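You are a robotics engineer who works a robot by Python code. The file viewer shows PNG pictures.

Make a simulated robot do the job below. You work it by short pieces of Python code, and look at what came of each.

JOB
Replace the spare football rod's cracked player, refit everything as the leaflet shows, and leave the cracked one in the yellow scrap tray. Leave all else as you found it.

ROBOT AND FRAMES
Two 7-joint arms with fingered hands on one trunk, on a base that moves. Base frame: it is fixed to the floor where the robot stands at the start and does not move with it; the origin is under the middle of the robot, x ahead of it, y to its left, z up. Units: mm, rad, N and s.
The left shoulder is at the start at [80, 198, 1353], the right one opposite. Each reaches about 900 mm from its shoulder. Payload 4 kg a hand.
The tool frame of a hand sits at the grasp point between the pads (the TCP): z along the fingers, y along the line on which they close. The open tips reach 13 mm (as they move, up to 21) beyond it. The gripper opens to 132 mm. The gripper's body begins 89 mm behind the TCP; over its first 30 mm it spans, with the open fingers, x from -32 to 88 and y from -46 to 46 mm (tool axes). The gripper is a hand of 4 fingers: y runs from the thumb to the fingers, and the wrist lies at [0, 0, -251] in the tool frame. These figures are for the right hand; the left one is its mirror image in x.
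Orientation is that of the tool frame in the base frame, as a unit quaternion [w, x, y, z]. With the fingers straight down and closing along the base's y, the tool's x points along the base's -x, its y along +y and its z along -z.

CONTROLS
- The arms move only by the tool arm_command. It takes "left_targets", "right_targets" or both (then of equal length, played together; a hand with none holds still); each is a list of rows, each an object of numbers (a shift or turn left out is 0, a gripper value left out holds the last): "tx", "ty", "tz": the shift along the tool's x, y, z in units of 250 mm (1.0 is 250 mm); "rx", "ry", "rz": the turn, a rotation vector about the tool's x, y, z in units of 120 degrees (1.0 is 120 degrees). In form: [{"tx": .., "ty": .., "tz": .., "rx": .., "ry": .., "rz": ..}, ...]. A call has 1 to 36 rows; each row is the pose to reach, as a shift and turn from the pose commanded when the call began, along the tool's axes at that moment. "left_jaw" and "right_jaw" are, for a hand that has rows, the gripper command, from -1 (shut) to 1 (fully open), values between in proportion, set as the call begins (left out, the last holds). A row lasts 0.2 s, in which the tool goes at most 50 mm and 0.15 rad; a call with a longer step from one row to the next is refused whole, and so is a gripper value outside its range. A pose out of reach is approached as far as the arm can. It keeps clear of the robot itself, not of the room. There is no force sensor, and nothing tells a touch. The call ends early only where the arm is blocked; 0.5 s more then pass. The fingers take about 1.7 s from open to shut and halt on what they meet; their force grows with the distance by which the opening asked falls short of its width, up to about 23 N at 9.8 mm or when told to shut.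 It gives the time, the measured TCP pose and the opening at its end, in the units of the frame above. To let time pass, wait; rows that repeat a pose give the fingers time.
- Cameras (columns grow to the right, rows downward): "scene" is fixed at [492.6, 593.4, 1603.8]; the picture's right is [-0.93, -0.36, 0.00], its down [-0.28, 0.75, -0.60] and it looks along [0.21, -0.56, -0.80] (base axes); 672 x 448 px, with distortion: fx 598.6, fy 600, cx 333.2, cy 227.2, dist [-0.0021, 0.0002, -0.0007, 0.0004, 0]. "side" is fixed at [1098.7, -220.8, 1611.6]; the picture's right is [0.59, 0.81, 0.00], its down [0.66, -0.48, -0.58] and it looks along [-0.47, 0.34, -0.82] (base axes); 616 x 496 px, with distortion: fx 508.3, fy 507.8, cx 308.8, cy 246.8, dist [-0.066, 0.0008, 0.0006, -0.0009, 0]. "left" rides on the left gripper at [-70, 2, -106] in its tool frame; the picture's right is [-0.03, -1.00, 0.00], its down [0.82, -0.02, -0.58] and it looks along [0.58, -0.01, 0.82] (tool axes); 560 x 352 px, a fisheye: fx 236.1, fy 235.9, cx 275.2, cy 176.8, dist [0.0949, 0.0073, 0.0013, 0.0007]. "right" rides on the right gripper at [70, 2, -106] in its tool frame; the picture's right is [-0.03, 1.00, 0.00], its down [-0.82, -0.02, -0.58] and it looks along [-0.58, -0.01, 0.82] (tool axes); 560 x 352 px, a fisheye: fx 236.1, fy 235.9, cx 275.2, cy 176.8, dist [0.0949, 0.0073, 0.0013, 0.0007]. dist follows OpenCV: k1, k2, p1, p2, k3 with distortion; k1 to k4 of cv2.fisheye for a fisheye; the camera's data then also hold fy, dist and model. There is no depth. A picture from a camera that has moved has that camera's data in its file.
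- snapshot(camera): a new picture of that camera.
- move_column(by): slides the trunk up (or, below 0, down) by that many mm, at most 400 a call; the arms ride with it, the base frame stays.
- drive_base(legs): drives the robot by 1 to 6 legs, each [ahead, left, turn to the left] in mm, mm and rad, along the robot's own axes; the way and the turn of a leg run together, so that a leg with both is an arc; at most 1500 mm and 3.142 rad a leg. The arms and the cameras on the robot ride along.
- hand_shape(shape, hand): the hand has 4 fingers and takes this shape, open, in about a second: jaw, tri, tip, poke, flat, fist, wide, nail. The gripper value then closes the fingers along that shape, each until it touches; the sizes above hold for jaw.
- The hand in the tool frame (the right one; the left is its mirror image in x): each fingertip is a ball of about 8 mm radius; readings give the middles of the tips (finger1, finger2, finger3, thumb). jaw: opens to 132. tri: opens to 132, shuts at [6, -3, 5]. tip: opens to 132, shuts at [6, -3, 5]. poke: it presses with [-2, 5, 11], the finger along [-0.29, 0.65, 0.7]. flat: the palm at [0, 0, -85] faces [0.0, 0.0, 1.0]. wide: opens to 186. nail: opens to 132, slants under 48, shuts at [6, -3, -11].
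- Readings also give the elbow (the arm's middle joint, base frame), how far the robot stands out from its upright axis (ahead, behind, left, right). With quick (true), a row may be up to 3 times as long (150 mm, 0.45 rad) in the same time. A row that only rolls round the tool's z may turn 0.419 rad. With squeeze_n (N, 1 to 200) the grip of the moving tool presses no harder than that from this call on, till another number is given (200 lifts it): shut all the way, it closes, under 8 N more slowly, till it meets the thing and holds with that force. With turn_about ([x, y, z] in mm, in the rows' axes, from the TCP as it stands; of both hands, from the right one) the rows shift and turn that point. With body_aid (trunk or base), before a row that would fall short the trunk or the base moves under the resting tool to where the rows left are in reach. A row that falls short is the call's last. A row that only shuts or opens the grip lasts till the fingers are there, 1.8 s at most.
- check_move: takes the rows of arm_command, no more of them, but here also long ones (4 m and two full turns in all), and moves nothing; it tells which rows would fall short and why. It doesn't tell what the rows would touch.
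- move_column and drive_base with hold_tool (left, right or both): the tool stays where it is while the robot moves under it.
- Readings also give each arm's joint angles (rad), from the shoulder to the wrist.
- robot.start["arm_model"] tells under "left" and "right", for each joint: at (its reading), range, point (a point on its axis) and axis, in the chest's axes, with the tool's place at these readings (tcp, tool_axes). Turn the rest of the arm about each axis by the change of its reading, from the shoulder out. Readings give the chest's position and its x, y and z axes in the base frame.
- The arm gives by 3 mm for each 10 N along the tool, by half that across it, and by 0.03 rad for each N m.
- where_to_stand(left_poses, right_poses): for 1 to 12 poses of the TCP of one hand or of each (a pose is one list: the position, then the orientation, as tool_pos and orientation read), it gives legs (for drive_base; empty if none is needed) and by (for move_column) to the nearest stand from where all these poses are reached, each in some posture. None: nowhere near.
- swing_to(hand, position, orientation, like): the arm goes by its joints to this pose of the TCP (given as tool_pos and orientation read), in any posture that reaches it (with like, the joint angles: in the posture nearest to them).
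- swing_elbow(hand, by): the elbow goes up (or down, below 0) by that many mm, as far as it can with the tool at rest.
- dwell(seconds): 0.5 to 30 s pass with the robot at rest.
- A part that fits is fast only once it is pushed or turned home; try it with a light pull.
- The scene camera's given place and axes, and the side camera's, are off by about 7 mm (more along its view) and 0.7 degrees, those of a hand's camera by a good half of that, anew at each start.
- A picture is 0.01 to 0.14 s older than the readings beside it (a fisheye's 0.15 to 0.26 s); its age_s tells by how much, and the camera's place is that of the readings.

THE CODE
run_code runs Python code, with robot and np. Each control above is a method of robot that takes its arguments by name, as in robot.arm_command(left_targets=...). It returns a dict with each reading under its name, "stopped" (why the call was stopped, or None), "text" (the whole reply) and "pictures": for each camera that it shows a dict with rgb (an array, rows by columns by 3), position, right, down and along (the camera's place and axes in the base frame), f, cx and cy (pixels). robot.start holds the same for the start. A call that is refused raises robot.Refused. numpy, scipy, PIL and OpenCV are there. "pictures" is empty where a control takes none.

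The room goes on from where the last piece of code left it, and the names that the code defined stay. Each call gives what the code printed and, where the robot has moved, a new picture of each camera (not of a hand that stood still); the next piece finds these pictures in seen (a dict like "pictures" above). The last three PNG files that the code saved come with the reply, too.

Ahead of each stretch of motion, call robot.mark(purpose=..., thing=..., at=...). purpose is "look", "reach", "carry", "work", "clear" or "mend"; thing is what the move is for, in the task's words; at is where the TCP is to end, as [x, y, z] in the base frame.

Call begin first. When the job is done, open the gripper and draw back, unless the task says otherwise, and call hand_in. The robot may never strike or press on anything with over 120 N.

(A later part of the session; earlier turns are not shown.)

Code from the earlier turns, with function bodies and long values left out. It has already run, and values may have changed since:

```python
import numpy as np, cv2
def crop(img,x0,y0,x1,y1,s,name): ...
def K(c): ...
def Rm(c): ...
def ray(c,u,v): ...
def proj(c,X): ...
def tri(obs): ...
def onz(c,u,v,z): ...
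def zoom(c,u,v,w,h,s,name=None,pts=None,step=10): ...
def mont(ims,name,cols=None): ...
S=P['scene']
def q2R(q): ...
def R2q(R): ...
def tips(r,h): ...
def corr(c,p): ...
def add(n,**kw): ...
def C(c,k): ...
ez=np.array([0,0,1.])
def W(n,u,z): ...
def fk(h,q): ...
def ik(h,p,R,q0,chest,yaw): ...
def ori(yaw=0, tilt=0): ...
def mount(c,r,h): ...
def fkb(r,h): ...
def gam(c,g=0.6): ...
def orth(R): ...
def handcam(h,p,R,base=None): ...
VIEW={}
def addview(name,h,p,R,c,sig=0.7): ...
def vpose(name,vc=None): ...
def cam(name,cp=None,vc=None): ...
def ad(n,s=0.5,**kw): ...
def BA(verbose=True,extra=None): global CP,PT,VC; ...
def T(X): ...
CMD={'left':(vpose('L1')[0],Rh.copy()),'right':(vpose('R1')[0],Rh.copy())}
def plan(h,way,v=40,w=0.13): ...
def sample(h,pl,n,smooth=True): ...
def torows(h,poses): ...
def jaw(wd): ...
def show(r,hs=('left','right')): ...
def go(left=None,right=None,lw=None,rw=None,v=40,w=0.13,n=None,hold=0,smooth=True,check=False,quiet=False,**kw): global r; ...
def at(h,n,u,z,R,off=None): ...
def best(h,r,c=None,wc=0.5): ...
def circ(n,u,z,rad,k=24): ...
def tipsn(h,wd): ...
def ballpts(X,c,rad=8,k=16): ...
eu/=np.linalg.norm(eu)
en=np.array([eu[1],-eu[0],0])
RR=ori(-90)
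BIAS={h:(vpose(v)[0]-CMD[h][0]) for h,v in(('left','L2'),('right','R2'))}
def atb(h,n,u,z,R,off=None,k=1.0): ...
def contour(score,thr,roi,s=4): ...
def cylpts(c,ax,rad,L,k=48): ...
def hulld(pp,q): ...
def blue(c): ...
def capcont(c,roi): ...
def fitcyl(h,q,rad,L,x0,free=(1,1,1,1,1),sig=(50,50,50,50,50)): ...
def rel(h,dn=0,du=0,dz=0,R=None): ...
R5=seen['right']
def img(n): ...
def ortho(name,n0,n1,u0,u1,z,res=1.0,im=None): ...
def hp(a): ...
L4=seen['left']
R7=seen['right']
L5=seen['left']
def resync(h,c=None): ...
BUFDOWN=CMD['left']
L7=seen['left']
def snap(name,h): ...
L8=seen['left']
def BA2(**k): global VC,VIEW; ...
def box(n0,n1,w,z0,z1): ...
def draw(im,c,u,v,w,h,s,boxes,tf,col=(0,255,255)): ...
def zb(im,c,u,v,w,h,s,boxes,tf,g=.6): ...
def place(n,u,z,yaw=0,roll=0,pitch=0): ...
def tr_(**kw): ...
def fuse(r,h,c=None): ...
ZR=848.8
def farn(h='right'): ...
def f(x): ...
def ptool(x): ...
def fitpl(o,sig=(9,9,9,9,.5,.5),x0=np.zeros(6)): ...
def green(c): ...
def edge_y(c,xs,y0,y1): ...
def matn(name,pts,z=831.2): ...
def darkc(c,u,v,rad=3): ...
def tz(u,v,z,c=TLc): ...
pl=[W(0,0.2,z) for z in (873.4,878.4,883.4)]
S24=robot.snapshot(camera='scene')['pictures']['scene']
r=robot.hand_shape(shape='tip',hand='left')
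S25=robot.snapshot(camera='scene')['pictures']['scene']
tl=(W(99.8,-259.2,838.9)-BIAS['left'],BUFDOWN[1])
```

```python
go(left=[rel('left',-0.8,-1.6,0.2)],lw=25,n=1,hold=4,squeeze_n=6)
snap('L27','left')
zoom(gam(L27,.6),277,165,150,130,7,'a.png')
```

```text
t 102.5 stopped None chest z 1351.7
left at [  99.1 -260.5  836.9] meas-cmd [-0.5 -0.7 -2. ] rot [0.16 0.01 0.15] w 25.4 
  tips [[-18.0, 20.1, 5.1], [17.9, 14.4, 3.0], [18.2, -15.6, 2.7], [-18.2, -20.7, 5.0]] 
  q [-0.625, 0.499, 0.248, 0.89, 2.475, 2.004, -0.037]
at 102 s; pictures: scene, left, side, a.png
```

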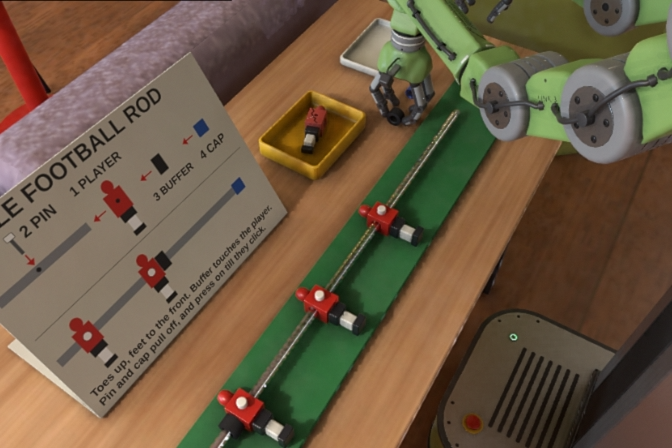

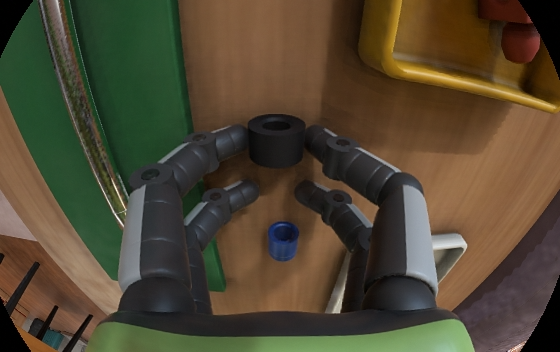

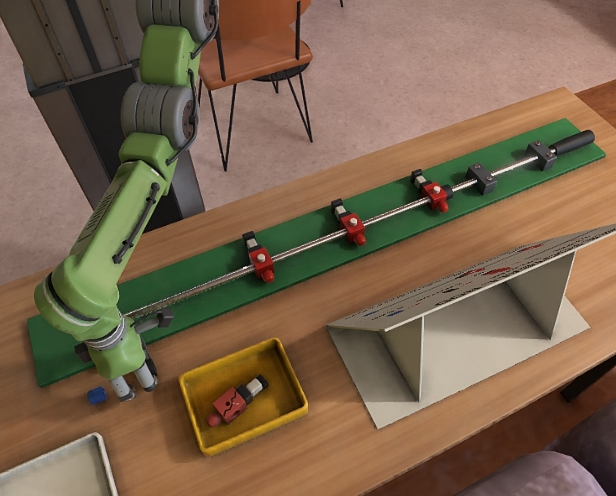

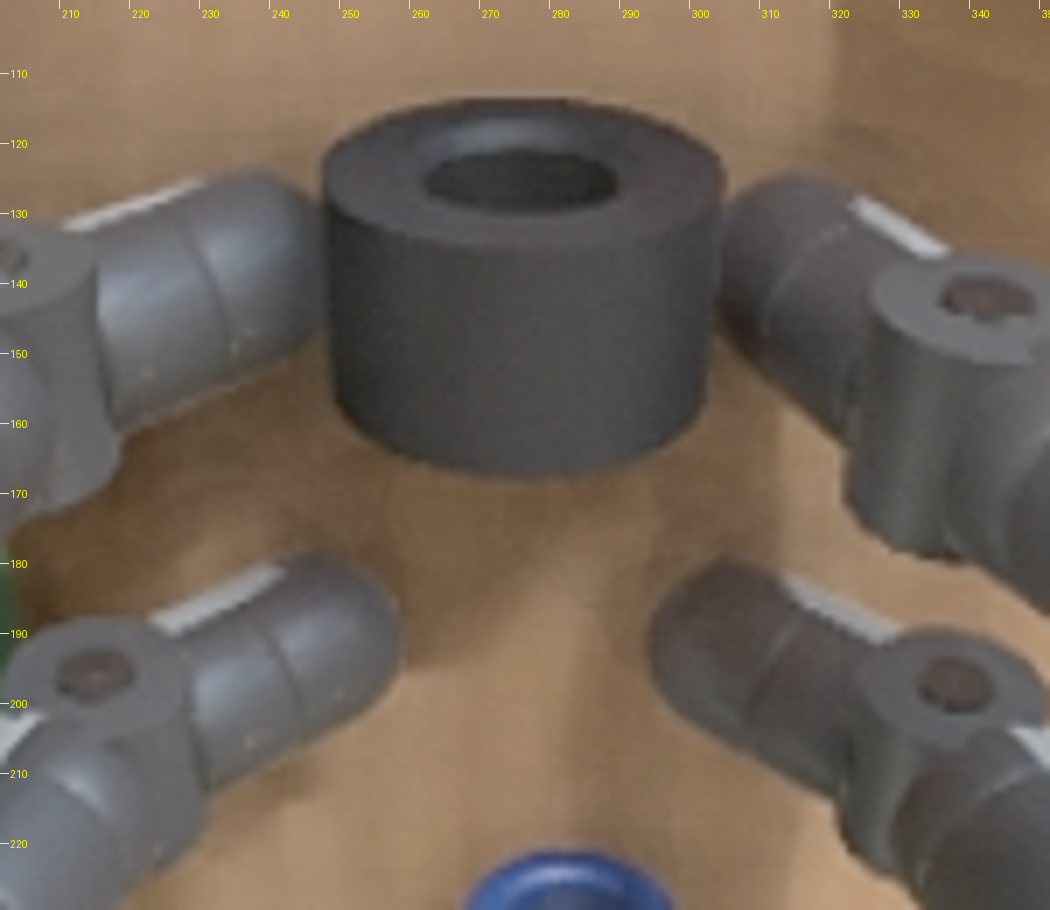

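```python
BIAS['left']=0.0*en-0.4*eu-1.0*ez
RLc=CMD['left'][1]
tl=(W(0,-337,853.5)-BIAS['left'],RLc)
robot.mark(purpose="carry",thing="buffer: to the rod's tip",at=list(tl[0]))
go(left=[rel('left',dz=26),(W(60,-310,880),RLc),(W(8,-341,870),RLc),(tl[0]+5*ez,RLc),tl],v=22,hold=1)
snap('L28','left')
rodm=np.vstack([circ(0,u,ZR,7,12) for u in(-230,-260,-283)]+[W(0,-302,ZR)])
mont([zoom(gam(L5,.6),277,110,110,200,5,pts=proj(cam('L5'),rodm)),zoom(gam(L28,.6),277,110,110,200,5,pts=proj(cam('L28'),rodm))],'a.png')
```

```text
t 105.0 stopped None chest z 1351.7
left at [  -0.4 -337.4  853.8] meas-cmd [-0.4 -0.8 -0.7] rot [0.16 0.01 0.15] w 23.5 
  tips [[-17.4, 21.4, 4.5], [18.2, 16.0, 3.7], [18.3, -17.2, 3.7], [-18.2, -20.7, 5.0]] 
  q [-0.867, 0.386, 0.328, 1.016, 2.395, 2.149, 0.124]
at 105 s; pictures: scene, left, side, a.png
```

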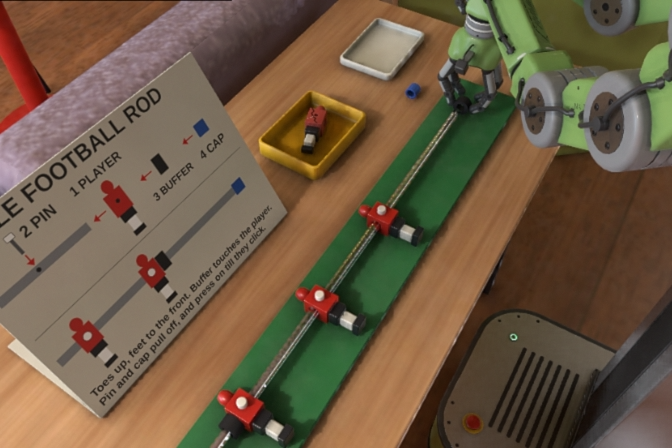

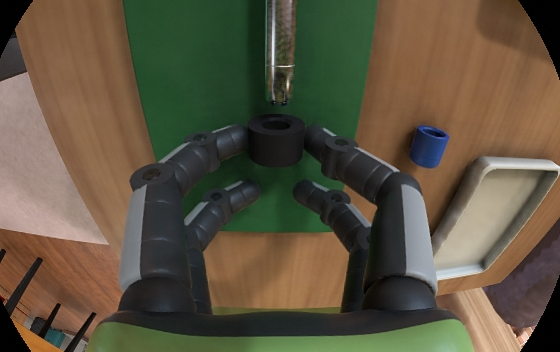

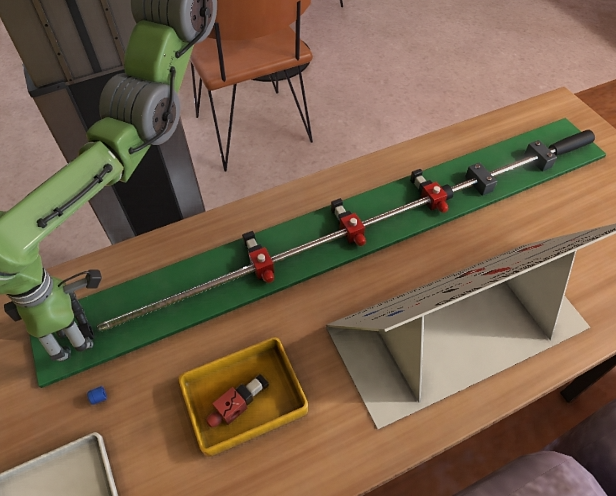

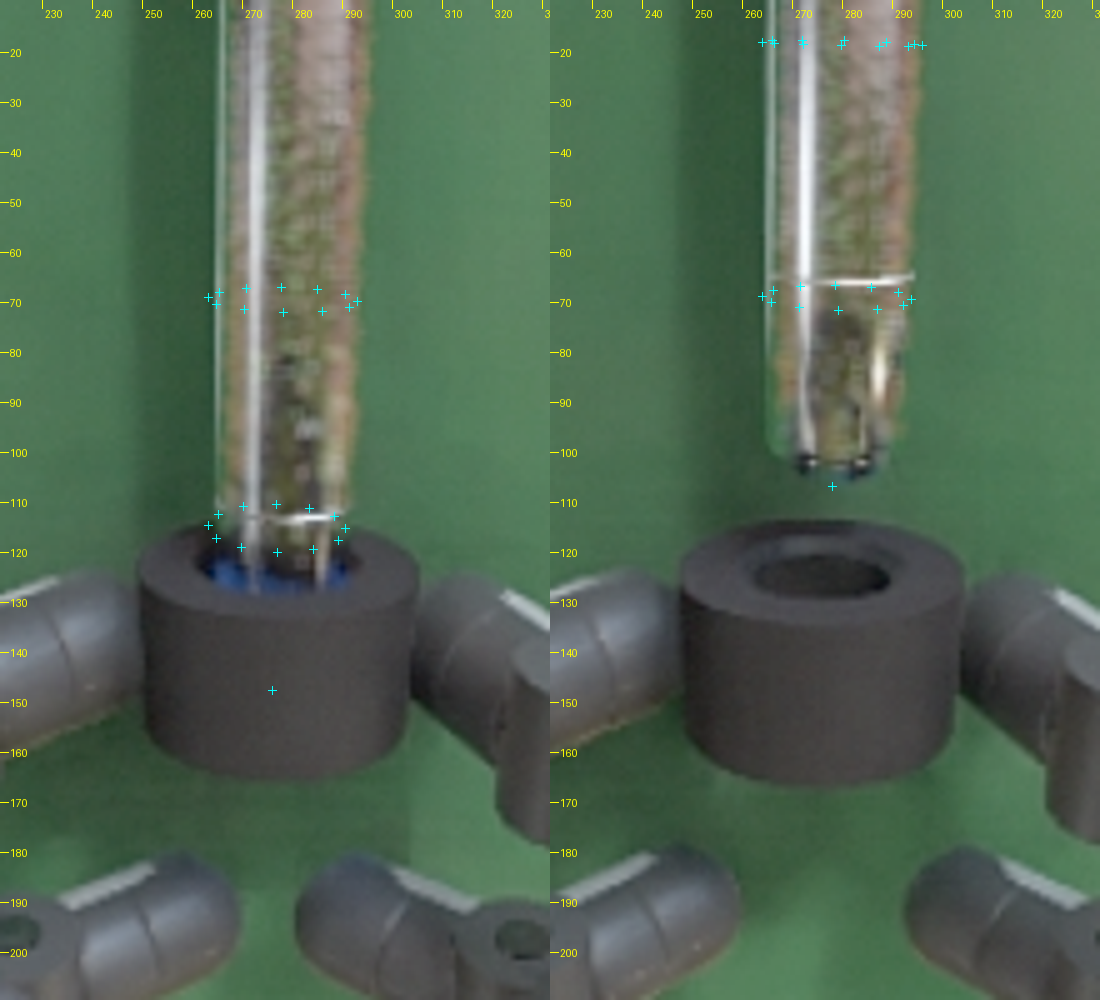

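```python
def edge_x(c,ys,x0,x1):
    g=cv2.GaussianBlur(green(c).astype(np.float32),(0,0),0.8);out=[]
    for y in ys:
        d=np.abs(np.gradient(g[y,x0:x1]));k=int(np.clip(np.argmax(d),2,len(d)-3));w=d[k-2:k+3]**2;out.append((x0+(w*np.arange(k-2,k+3)).sum()/w.sum(),y))
    return out
def matfit(nm,ys,xl,xr):
    c=VIEW[nm]['c'];a=np.median(matn(nm,edge_x(c,ys,*xl))[:,0]);b=np.median(matn(nm,edge_x(c,ys,*xr))[:,0]);p=T(vpose(nm)[0]);H=T(cam(nm)['position'])[2]-831.2
    print(nm,'tcp',p,'edges',round(a,2),round(b,2),'width',round(b-a,2),'camera height',round(H,1));return a,b,H
for nm in('L3','L4','L5','L28'): matfit(nm,range(6,56,4),(110,150),(360,395))
```

```text
L3 tcp [  1.2 -45.4 853.4] edges -84.3 49.3 width 133.6 camera height 132.7
L4 tcp [  0.3 -45.  854.3] edges -83.8 50.4 width 134.2 camera height 133.6
L5 tcp [   0.1 -314.9  853. ] edges -82.8 49.8 width 132.6 camera height 132.5
L28 tcp [  -0.6 -338.   853.6] edges -83.6 49.8 width 133.4 camera height 133.1
at 105 s; pictures: none, as the robot has not moved
```

```python
def gorows(h,poses,**kw):
    global r
    r=robot.arm_command(**{h+'_targets':torows(h,poses)},**kw);CMD[h]=poses[-1]
    if r['stopped']: print('STOPPED',r['text'])
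    show(r,[h])
du=np.cumsum([3,5,6,7,9,12,14,16]+[20]*9+[16,12,7,3]);print(du[-1])
ps=[rel('left',0.7,float(d),-0.4) for d in du]
robot.mark(purpose="work",thing="buffer: slide it along the rod to the player",at=list(ps[-1][0]))
gorows('left',ps)
snap('L29','left')
mont([zoom(gam(L4,.6),277,140,130,130,7),zoom(gam(L29,.6),277,140,130,130,7)],'a.png')
```

```text
290
t 109.6 stopped None chest z 1351.3
left at [  0.1 -46.1 855.5] meas-cmd [-0.6  0.5  1.4] rot [0.16 0.01 0.15] w 25.1 
  tips [[-18.3, 19.4, 4.8], [18.4, 19.8, 4.7], [18.2, -19.5, 4.2], [-18.2, -20.7, 5.0]] 
  q [-0.283, -0.323, 0.693, 1.511, 2.231, 2.4, -0.625]
at 110 s; pictures: scene, left, side, a.png
```

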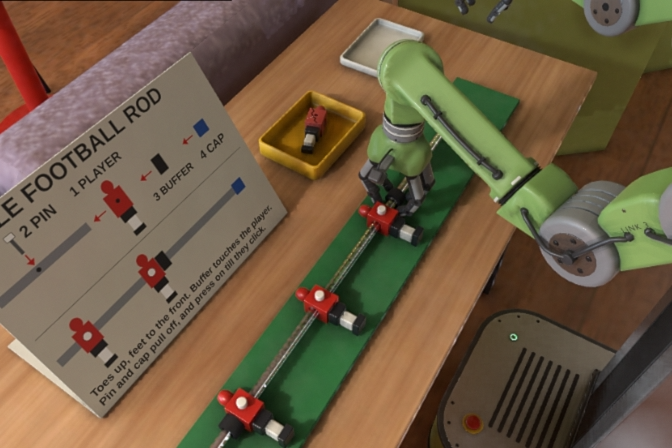

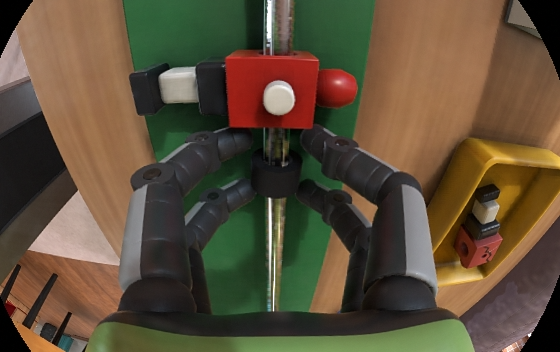

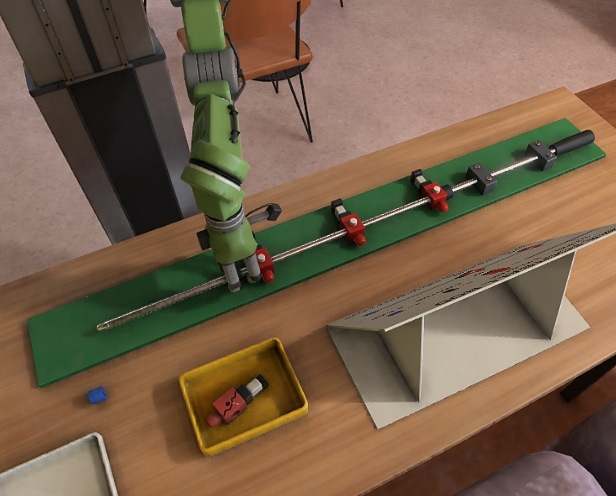

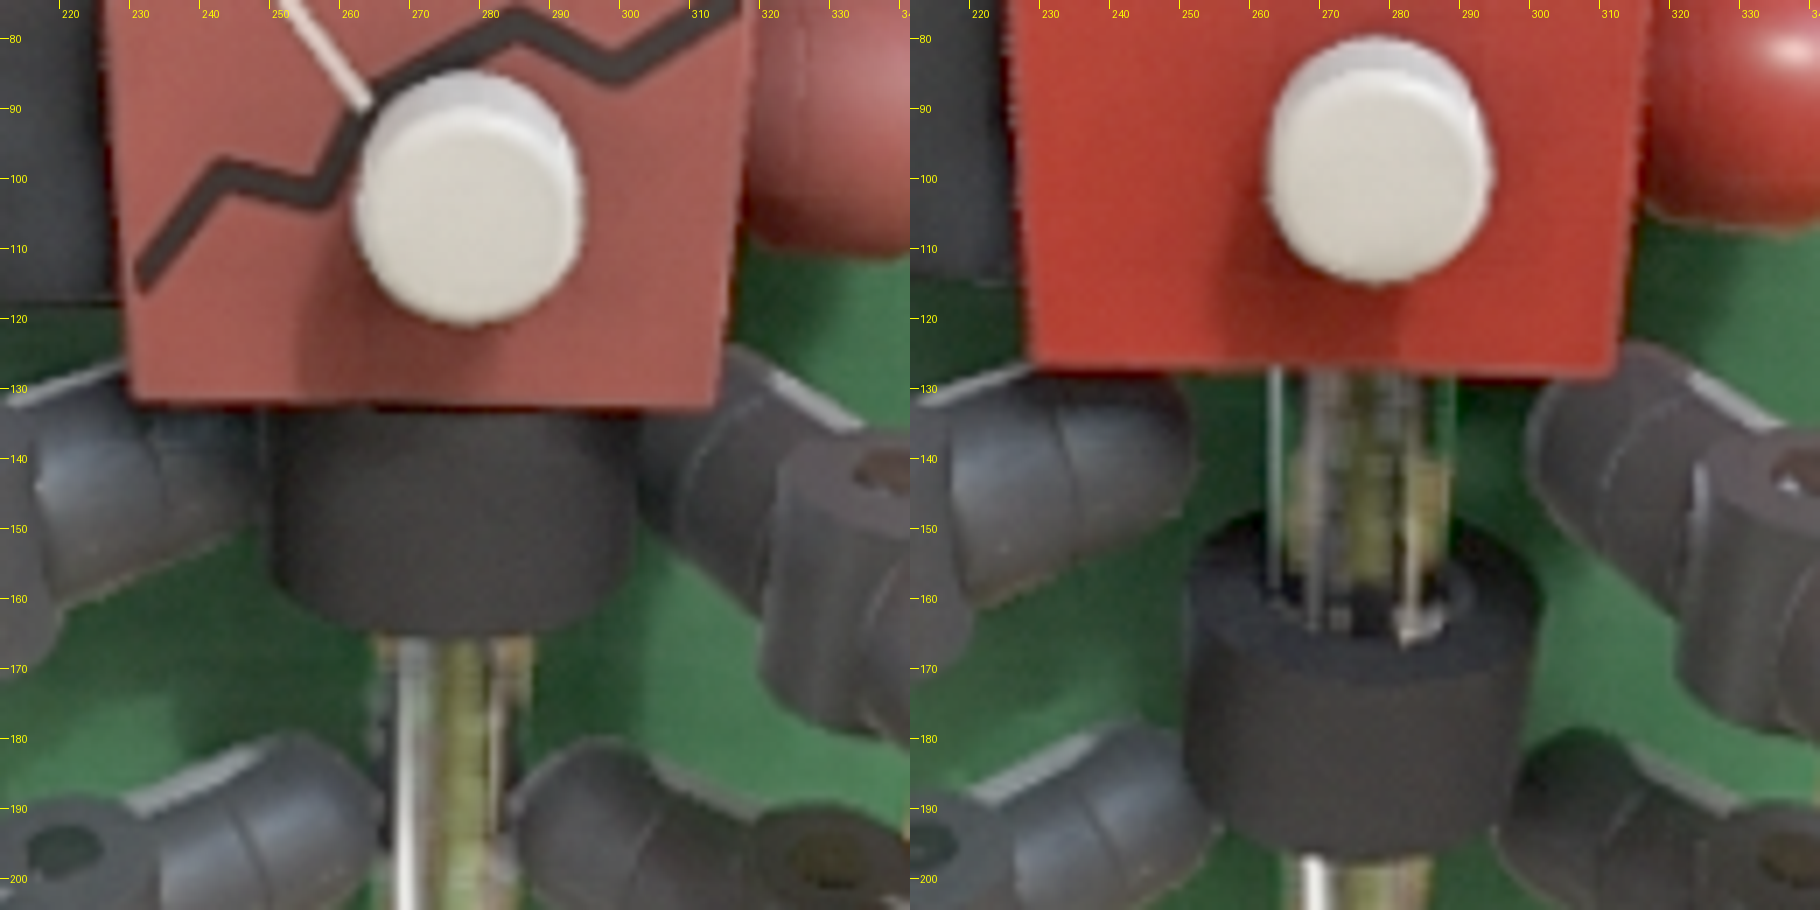

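```python
xf=tz(276,159.7,6)[0];xp=tz(270,127.8,6-15.6)[0];print('buffer front face x',xf,'player face x',xp,'gap',xf-xp)
back=(xf+9.2+2.5)-(-18);gap=xf-xp
robot.mark(purpose="mend",thing="buffer: take it again",at=list(rel('left',0,-back)[0]))
go(left=[rel('left',0,-back,-0.7)],lw=40,n=5)
go(left=[rel('left')],lw=19,n=1,hold=2,squeeze_n=8)
tl=rel('left',0,gap+1.5)
robot.mark(purpose="work",thing="buffer: push it against the player",at=list(tl[0]))
go(left=[tl],n=5)
snap('L30','left')
S30=robot.snapshot(camera='scene')['pictures']['scene']
mont([zoom(gam(L4,.6),277,140,130,130,7),zoom(gam(L30,.6),277,140,130,130,7)],'a.png')
```

```text
buffer front face x -4.1 player face x -30.71 gap 26.61
t 110.9 stopped None chest z 1351.3
left at [ -1.  -74.1 851.3] meas-cmd [-1.7 -1.9 -2.1] rot [0.16 0.01 0.15] w 39.5 
  tips [[-18.2, 28.4, 5.0], [18.5, 28.9, 5.3], [17.7, -28.1, 4.7], [-18.5, -28.0, 4.1]] 
  q [-0.358, -0.283, 0.663, 1.491, 2.239, 2.386, -0.543]
t 112.3 stopped None chest z 1351.3
left at [ -0.8 -73.7 851.3] meas-cmd [-1.5 -1.5 -2.1] rot [0.16 0.01 0.15] w 24.1 
  tips [[-18.5, 18.6, 4.3], [18.0, 12.8, 2.9], [18.5, -12.8, 2.6], [-17.5, -20.8, 4.5]] 
  q [-0.356, -0.283, 0.663, 1.492, 2.241, 2.386, -0.541]
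t 113.6 stopped None chest z 1351.8
left at [ -0.3 -47.1 852.3] meas-cmd [-1.  -3.  -1.1] rot [-0.25  0.06  0.06] w 23.6 
  tips [[-17.9, 19.6, 5.4], [17.9, 11.9, 3.0], [18.5, -12.8, 2.6], [-17.5, -20.8, 4.5]] 
  q [-0.279, -0.319, 0.682, 1.511, 2.244, 2.389, -0.618]
at 114 s; pictures: scene, side, a.png
```

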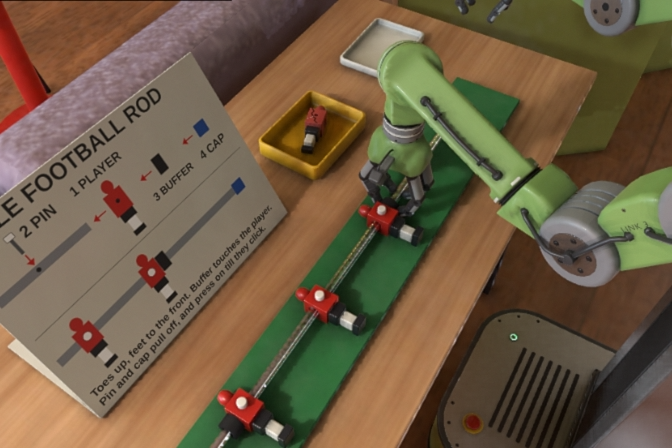

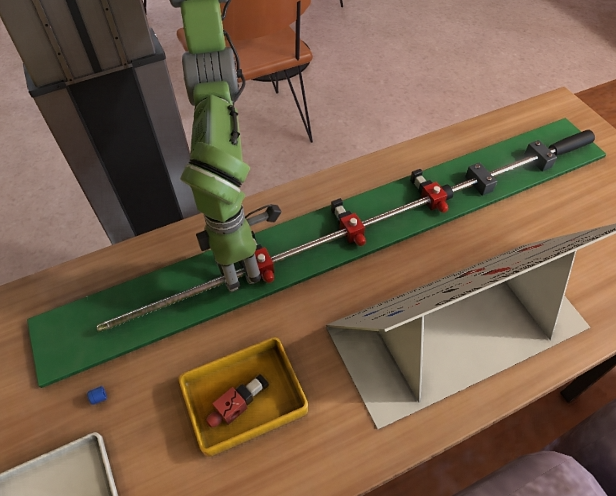

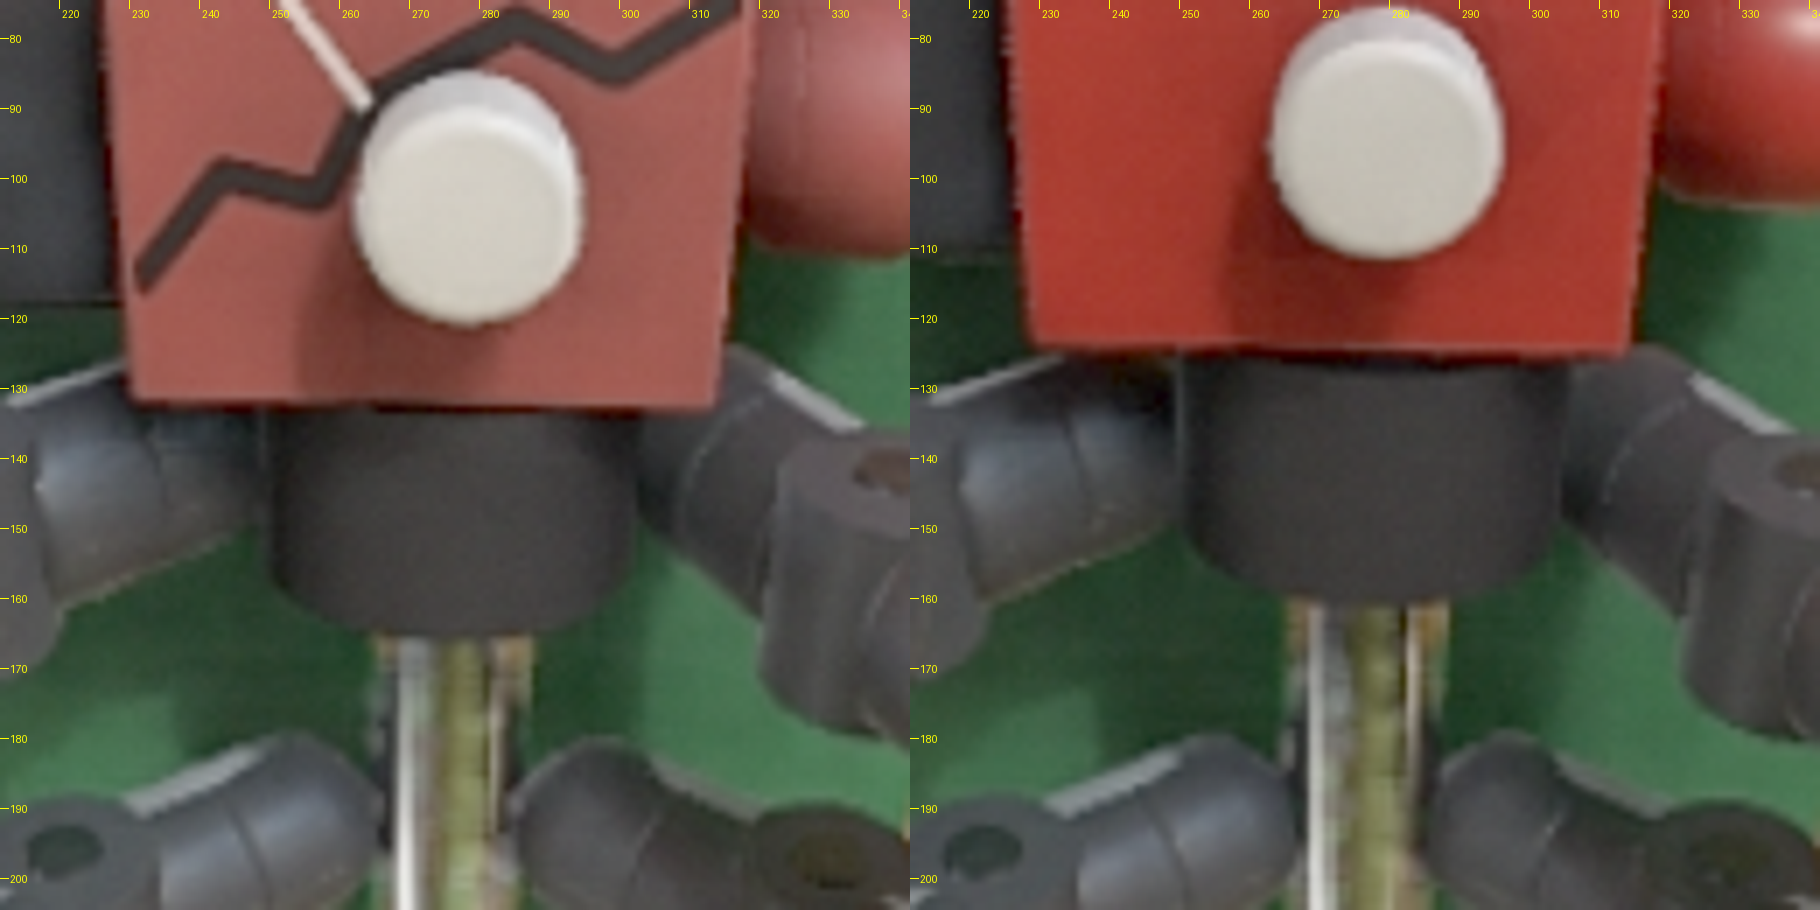

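```python
go(left=[rel('left',0,3.2)],n=2)
snap('L31','left')
def gapinfo(nm,yb,yp):
    z=vpose(nm)[0][2]-ZR;print(nm,'rear top edge to player face',round(tz(276,yb,z-14.5)[0]-tz(276,yp,z-15.6)[0],2))
def rowedge(c,x0,x1,y0,y1,f):
    a=f(c['rgb'].astype(float))[y0:y1,x0:x1].mean(1);d=np.abs(np.gradient(a));k=int(np.clip(np.argmax(d),2,len(d)-3));w=d[k-2:k+3]**2;return y0+(w*np.arange(k-2,k+3)).sum()/w.sum()
for nm in('L3','L4','L30','L31'):
    c=VIEW[nm]['c'];yp=rowedge(c,268,286,120,140,lambda a:a[...,0]-a[...,1]);yb=rowedge(c,270,284,154,174,lambda a:a[...,1]);print(round(yp,1),round(yb,1),end=' ');gapinfo(nm,yb,yp)
zoom(gam(L31,.6),277,140,130,130,7,'a.png')
```

```text
t 114.2 stopped None chest z 1351.6
left at [ -1.5 -46.  852.5] meas-cmd [-2.2 -5.1 -0.9] rot [-0.25  0.06  0.06] w 23.6 
  tips [[-17.9, 19.6, 5.4], [17.9, 11.9, 3.0], [18.5, -12.8, 2.6], [-17.5, -20.8, 4.5]] 
  q [-0.271, -0.325, 0.686, 1.513, 2.246, 2.389, -0.627]
131.0 164.4 L3 rear top edge to player face 18.82
132.2 166.1 L4 rear top edge to player face 19.38
124.6 161.2 L30 rear top edge to player face 19.99
129.4 162.5 L31 rear top edge to player face 18.25
at 114 s; pictures: scene, side, a.png
```

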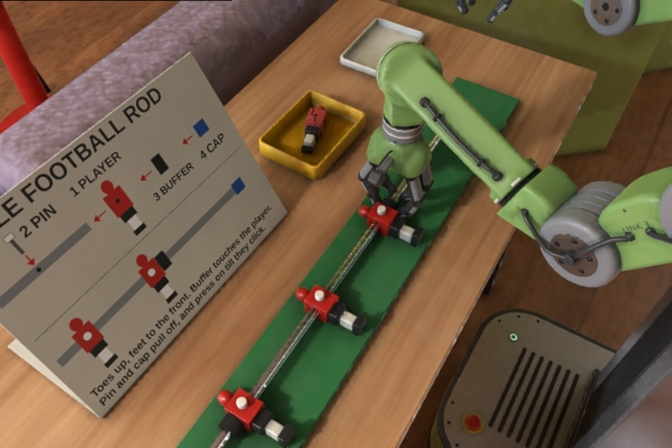

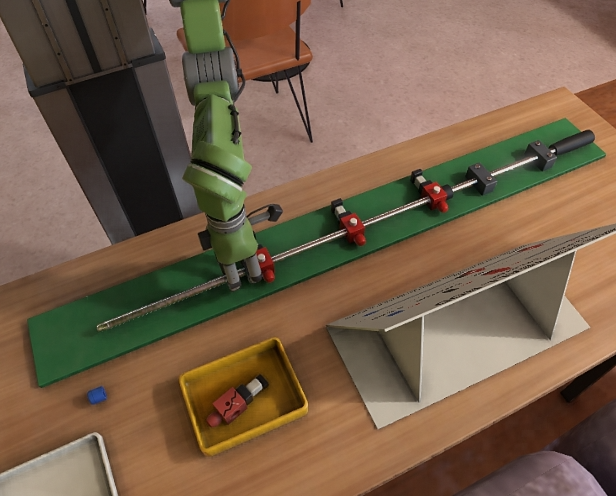

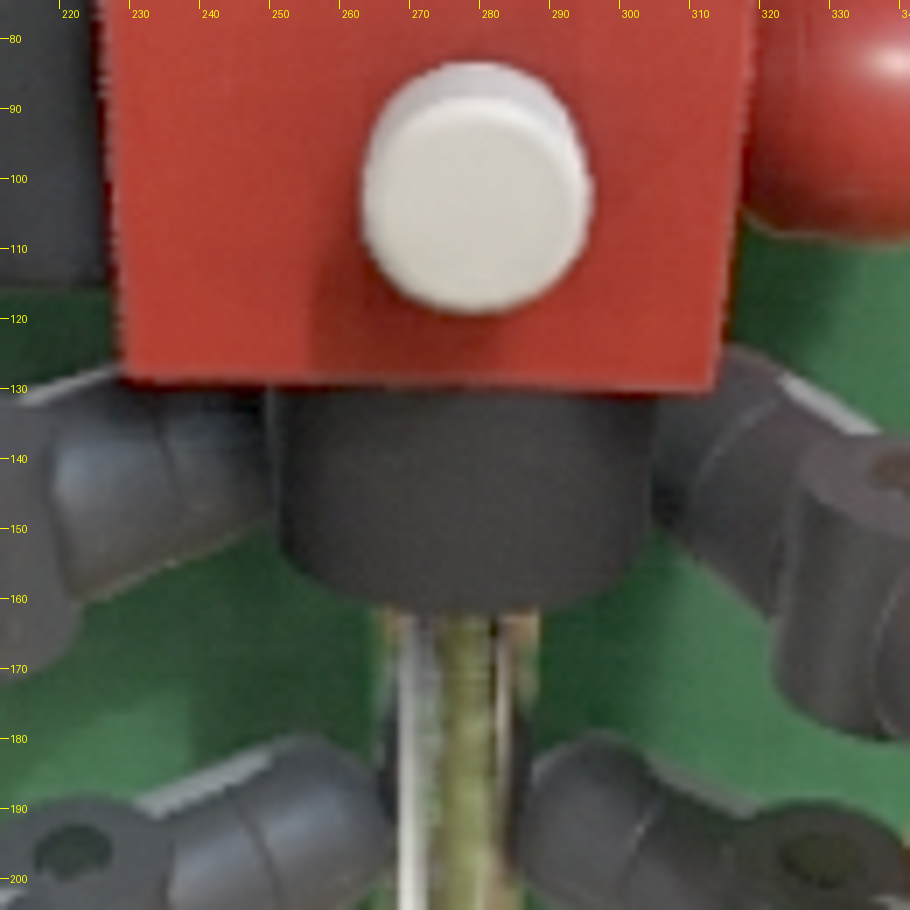

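```python
robot.mark(purpose="clear",thing="buffer",at=list(W(0,-50,930)))
go(left=[rel('left',0,-3.5)],lw=50,n=1,hold=1,squeeze_n=200)
BIAS['right']=0.0*en-0.2*eu-0.5*ez
tr=(W(106.0,-348.2,836.7)-BIAS['right'],RR)
wr=[(W(100,-400,895),RR),(tr[0]+30*ez-5*eu,RR),(tr[0]+12*ez,RR),tr]
wl=[rel('left',0,-3,45),(W(-10,-45,930),CMD['left'][1])]
go(left=wl,right=wr,check=True)
robot.mark(purpose="reach",thing="cap (left hand rises clear)",at=list(tr[0]))
go(left=wl,right=wr,v=26,lw=132,rw=42)
snap('R20','right');snap('L32','left')
mont([zoom(gam(R7,.7),273,135,120,90,8),zoom(gam(R20,.7),273,135,120,90,8)],'a.png')
```

```text
t 115.1 stopped None chest z 1352.2
left at [  0.1 -42.1 853.7] meas-cmd [-0.6  2.3  0.3] rot [0.16 0.01 0.23] w 28.9 
  tips [[-18.5, 23.0, 6.4], [18.2, 16.4, 3.0], [18.0, -16.8, 3.8], [-17.4, -24.9, 6.4]] 
  q [-0.276, -0.319, 0.686, 1.508, 2.236, 2.391, -0.625]
every row is in reach
left fingertips at the last pose, as now bent (base frame): [[595.0, -21.0, 924.0], [595.0, -58.0, 927.0], [630.0, -65.0, 926.0], [644.0, -31.0, 924.0]]
right fingertips at the last pose, as now bent (base frame): [[707.0, -350.0, 833.0], [701.0, -386.0, 833.0], [644.0, -375.0, 833.0], [650.0, -339.0, 833.0]]
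t 117.8 stopped None chest z 1354.8
left at [-11.  -44.8 929.3] meas-cmd [-1.   0.2 -0.7] rot [0.   0.   0.06] w 131.5 
  tips [[-18.6, 74.6, 6.2], [18.0, 74.7, 6.4], [17.6, -73.3, 5.5], [-18.9, -73.9, 5.1]] 
  q [-0.293, -0.499, 1.072, 1.438, 2.004, 2.686, -0.841]
right at [ 109.7 -348.9  836.3] meas-cmd [ 3.7 -0.9 -0.9] rot [-0.2  -0.43 -0.1 ] w 41.0 
  tips [[18.1, 28.5, 5.1], [-18.5, 29.1, 4.8], [-17.9, -28.5, 4.4], [18.8, -29.2, 4.9]] 
  q [0.009, 0.131, 0.351, 1.319, 2.328, 2.25, 2.328]
at 118 s; pictures: scene, right, left, side, a.png
```

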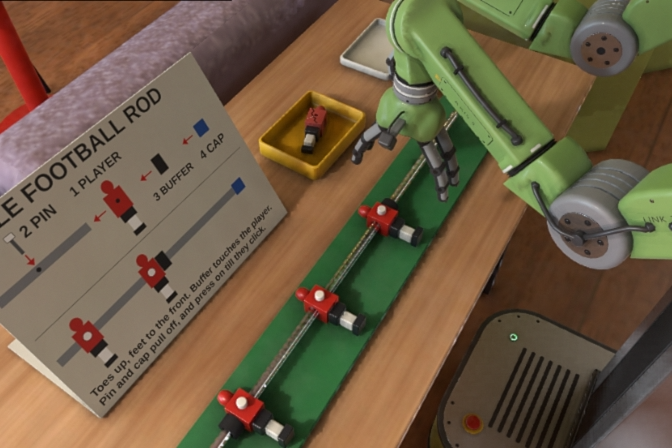

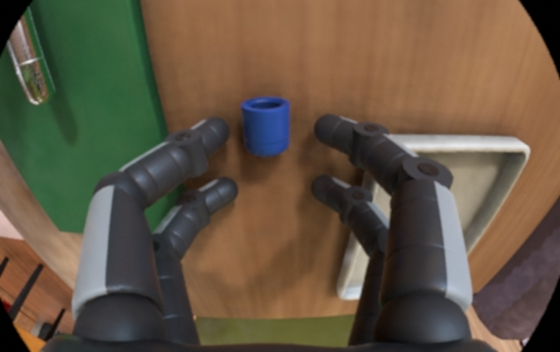

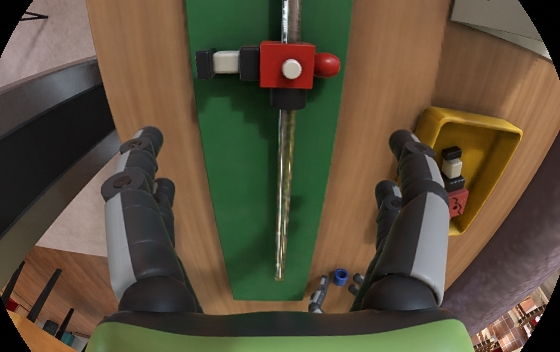

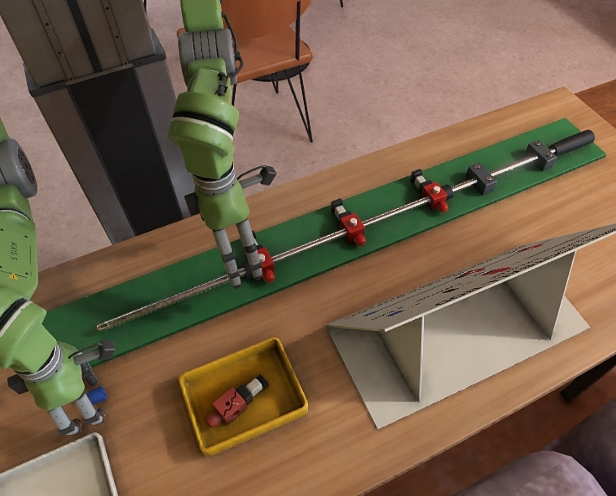

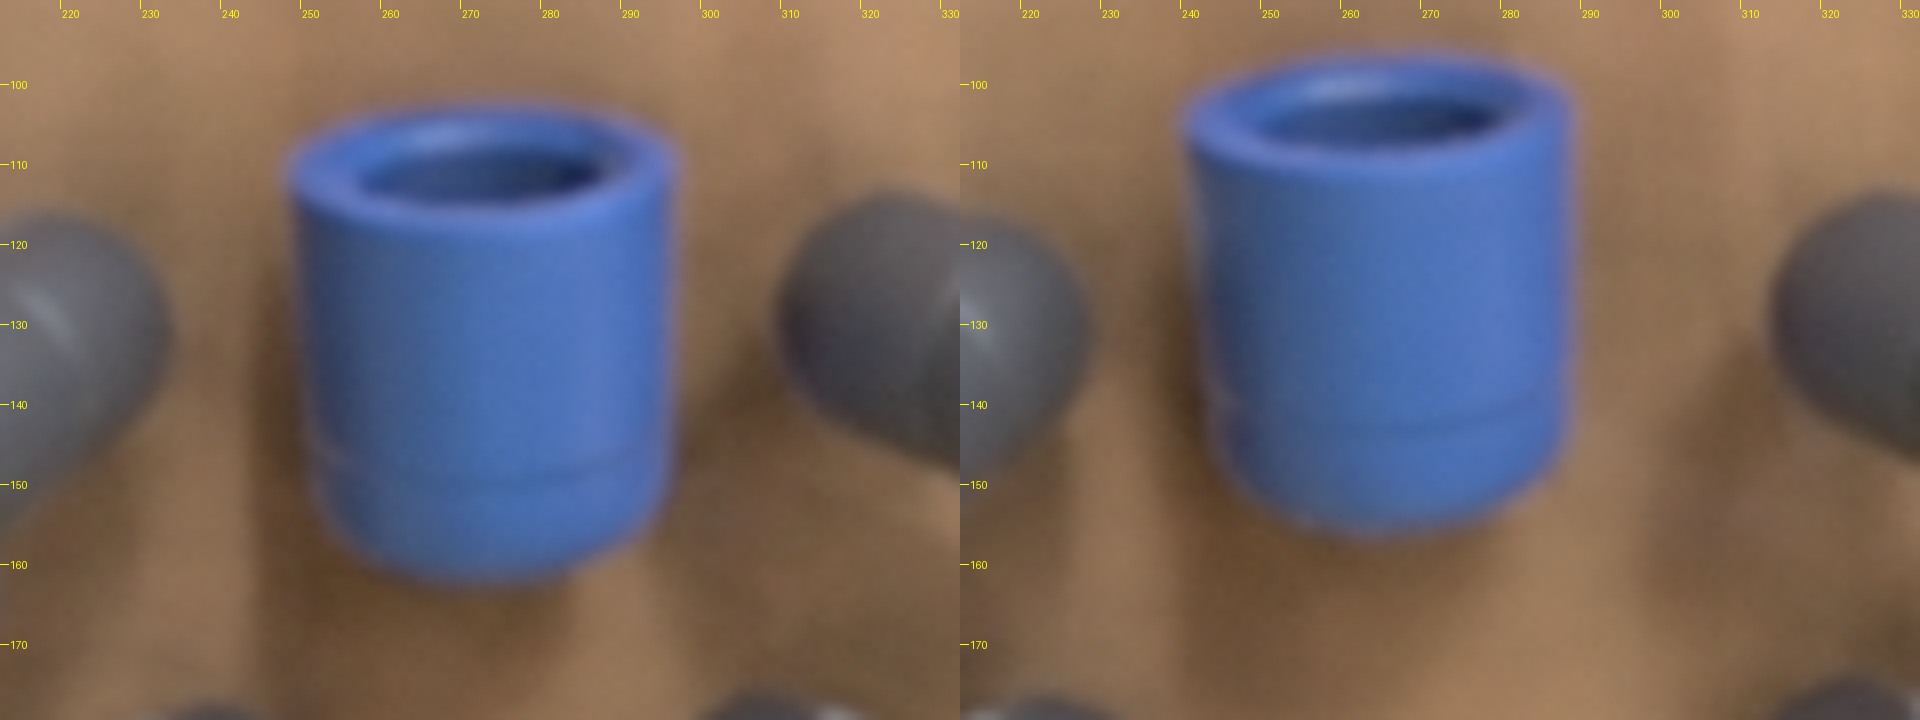

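```python
CAPR,CAPL=11.4,22.6
for nm in('R3','R5','R7','R20'):
    c=VIEW[nm]['c'];q=capcont(c,(230,88,310,175));print(nm,T(vpose(nm)[0]),fitcyl('right',q,CAPR,CAPL,[18,0,5.3,0,0],sig=(50,50,.05,.1,.1))[0])
x=fitcyl('right',capcont(R20,(230,88,310,175)),CAPR,CAPL,[18,0,5.3,0,0],sig=(50,50,.05,.1,.1))[0]
c=L32;yp=rowedge(c,280,296,78,98,lambda a:a[...,0]-a[...,1]);yb=rowedge(c,282,292,100,120,lambda a:a[...,1]);gapinfo('L32',yb,yp)
print('move',x[1],x[0]-19.2)
go(right=[rel('right',x[1],x[0]-19.2,0)],n=2)
go(right=[rel('right')],rw=8,n=1,hold=2,squeeze_n=200)
snap('R21','right')
zoom(gam(R21,.7),273,135,120,90,8,'a.png')
```

```text
R3 [  -0.6 -312.9  854.8] [15.56  0.72  7.87  0.01 -0.  ]
R5 [  -1.  -346.   854.5] [17.    1.31  6.54  0.03 -0.01]
R7 [ 104.7 -346.6  838.3] [17.5   1.12  5.32  0.01  0.02]
R20 [ 108.7 -350.6  837.9] [21.09 -0.75  5.31 -0.    0.02]
L32 rear top edge to player face 18.13
move -0.75 1.8900000000000006
t 118.6 stopped None chest z 1354.8
right at [ 105.7 -346.4  838.1] meas-cmd [ 0.5 -0.3  0.9] rot [-0.28 -0.51 -0.1 ] w 41.0 
  tips [[18.1, 28.5, 5.1], [-18.5, 29.1, 4.8], [-17.9, -28.5, 4.4], [18.8, -29.2, 4.9]] 
  q [0.002, 0.12, 0.354, 1.33, 2.328, 2.253, 2.332]
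t 120.0 stopped None chest z 1354.8
right at [ 105.8 -346.5  838.2] meas-cmd [ 0.6 -0.4  1. ] rot [-0.28 -0.51 -0.1 ] w 17.2 
  tips [[18.3, 15.5, 5.1], [-17.9, 5.3, 0.3], [-18.4, -5.7, -0.3], [18.9, -15.5, 4.0]] 
  q [0.003, 0.12, 0.354, 1.33, 2.328, 2.253, 2.33]
at 120 s; pictures: scene, right, side, a.png
```

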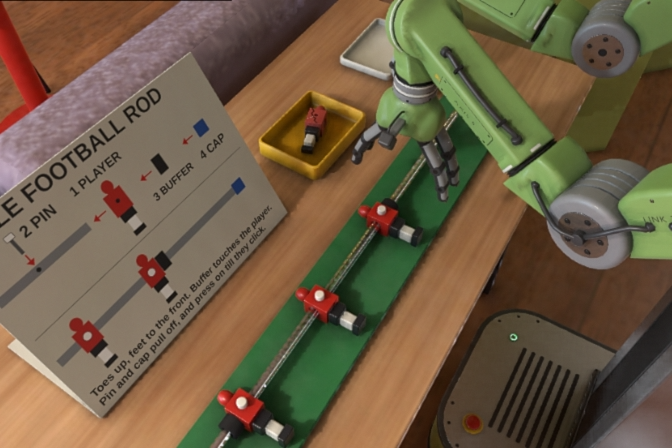

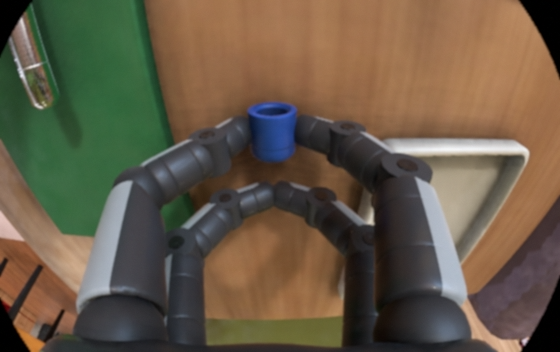

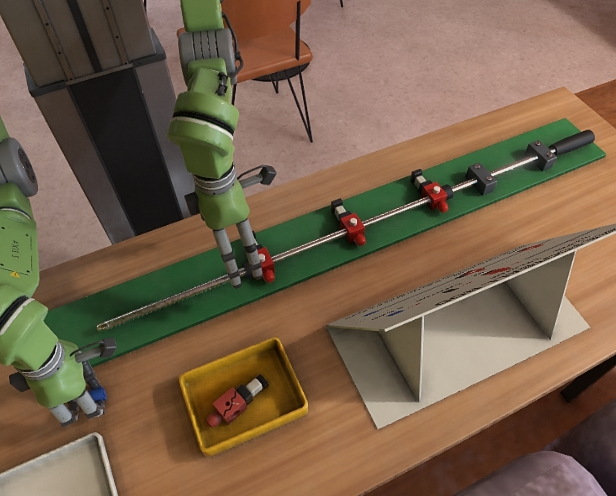

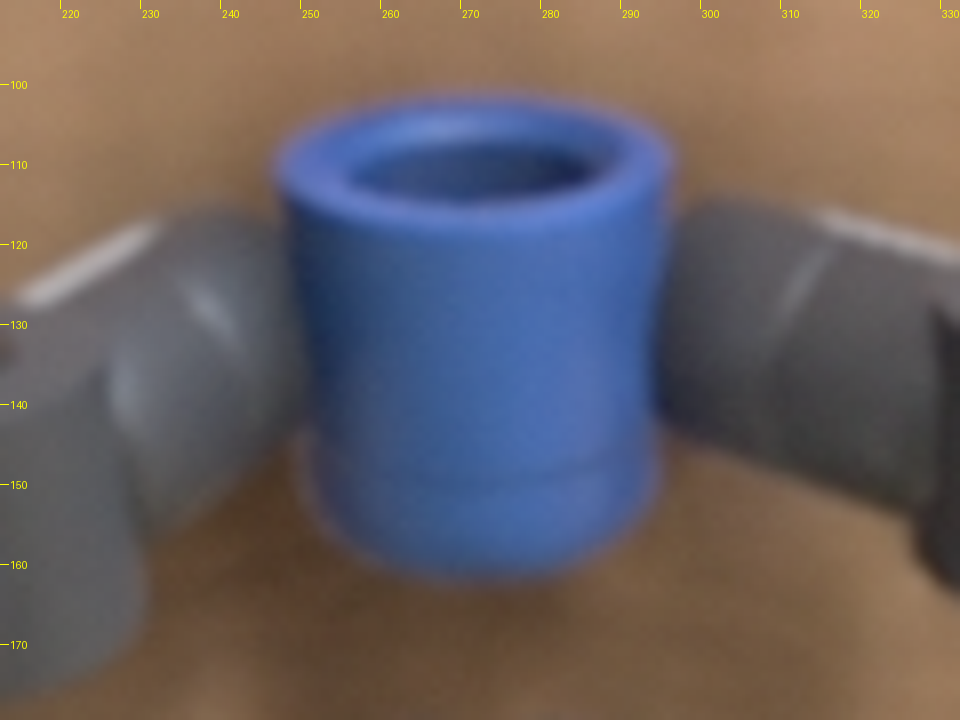

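```python
BIAS['right']=0.3*en-0.4*eu+0.5*ez
tr=(W(-0.6,-339,855.1)-BIAS['right'],RR)
robot.mark(purpose="carry",thing="cap: to the rod's tip",at=list(tr[0]))
go(right=[rel('right',dz=22),(W(55,-347,874),RR),(W(6,-343,866),RR),(tr[0]+3*ez,RR),tr],v=20,hold=1)
snap('R22','right');snap('L33','left');D22=robot.snapshot(camera='side')['pictures']['side']
rodm=np.vstack([circ(0,u,ZR,7,12) for u in(-283,)]+[W(0,-302,ZR)])
mont([zoom(gam(R5,.7),272,95,80,160,6,pts=proj(cam('R5'),rodm)),zoom(gam(R22,.7),272,95,80,160,6,pts=proj(cam('R22'),rodm)),zoom(gam(L33,.7),279,282,36,40,15)],'a.png')
for nm in('R3','R5','R22'): matfit(nm,range(6,56,4),(95,140),(352,392))
```

```text
t 122.3 stopped None chest z 1354.8
right at [  -0.  -337.1  856.4] meas-cmd [0.9 1.5 1.8] rot [-0.28 -0.51 -0.1 ] w 17.2 
  tips [[18.3, 15.5, 5.1], [-17.9, 5.3, 0.3], [-18.4, -5.7, -0.3], [18.9, -15.5, 4.0]] 
  q [-0.026, -0.271, 0.504, 1.686, 2.182, 2.463, 2.213]
R3 tcp [  -0.6 -312.9  854.8] edges -84.7 49.6 width 134.3 camera height 124.9
R5 tcp [  -1.  -346.   854.5] edges -84.3 49.1 width 133.4 camera height 124.5
R22 tcp [  -0.1 -337.8  856.3] edges -83.8 48.9 width 132.7 camera height 126.0
at 122 s; pictures: scene, right, side, a.png
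```

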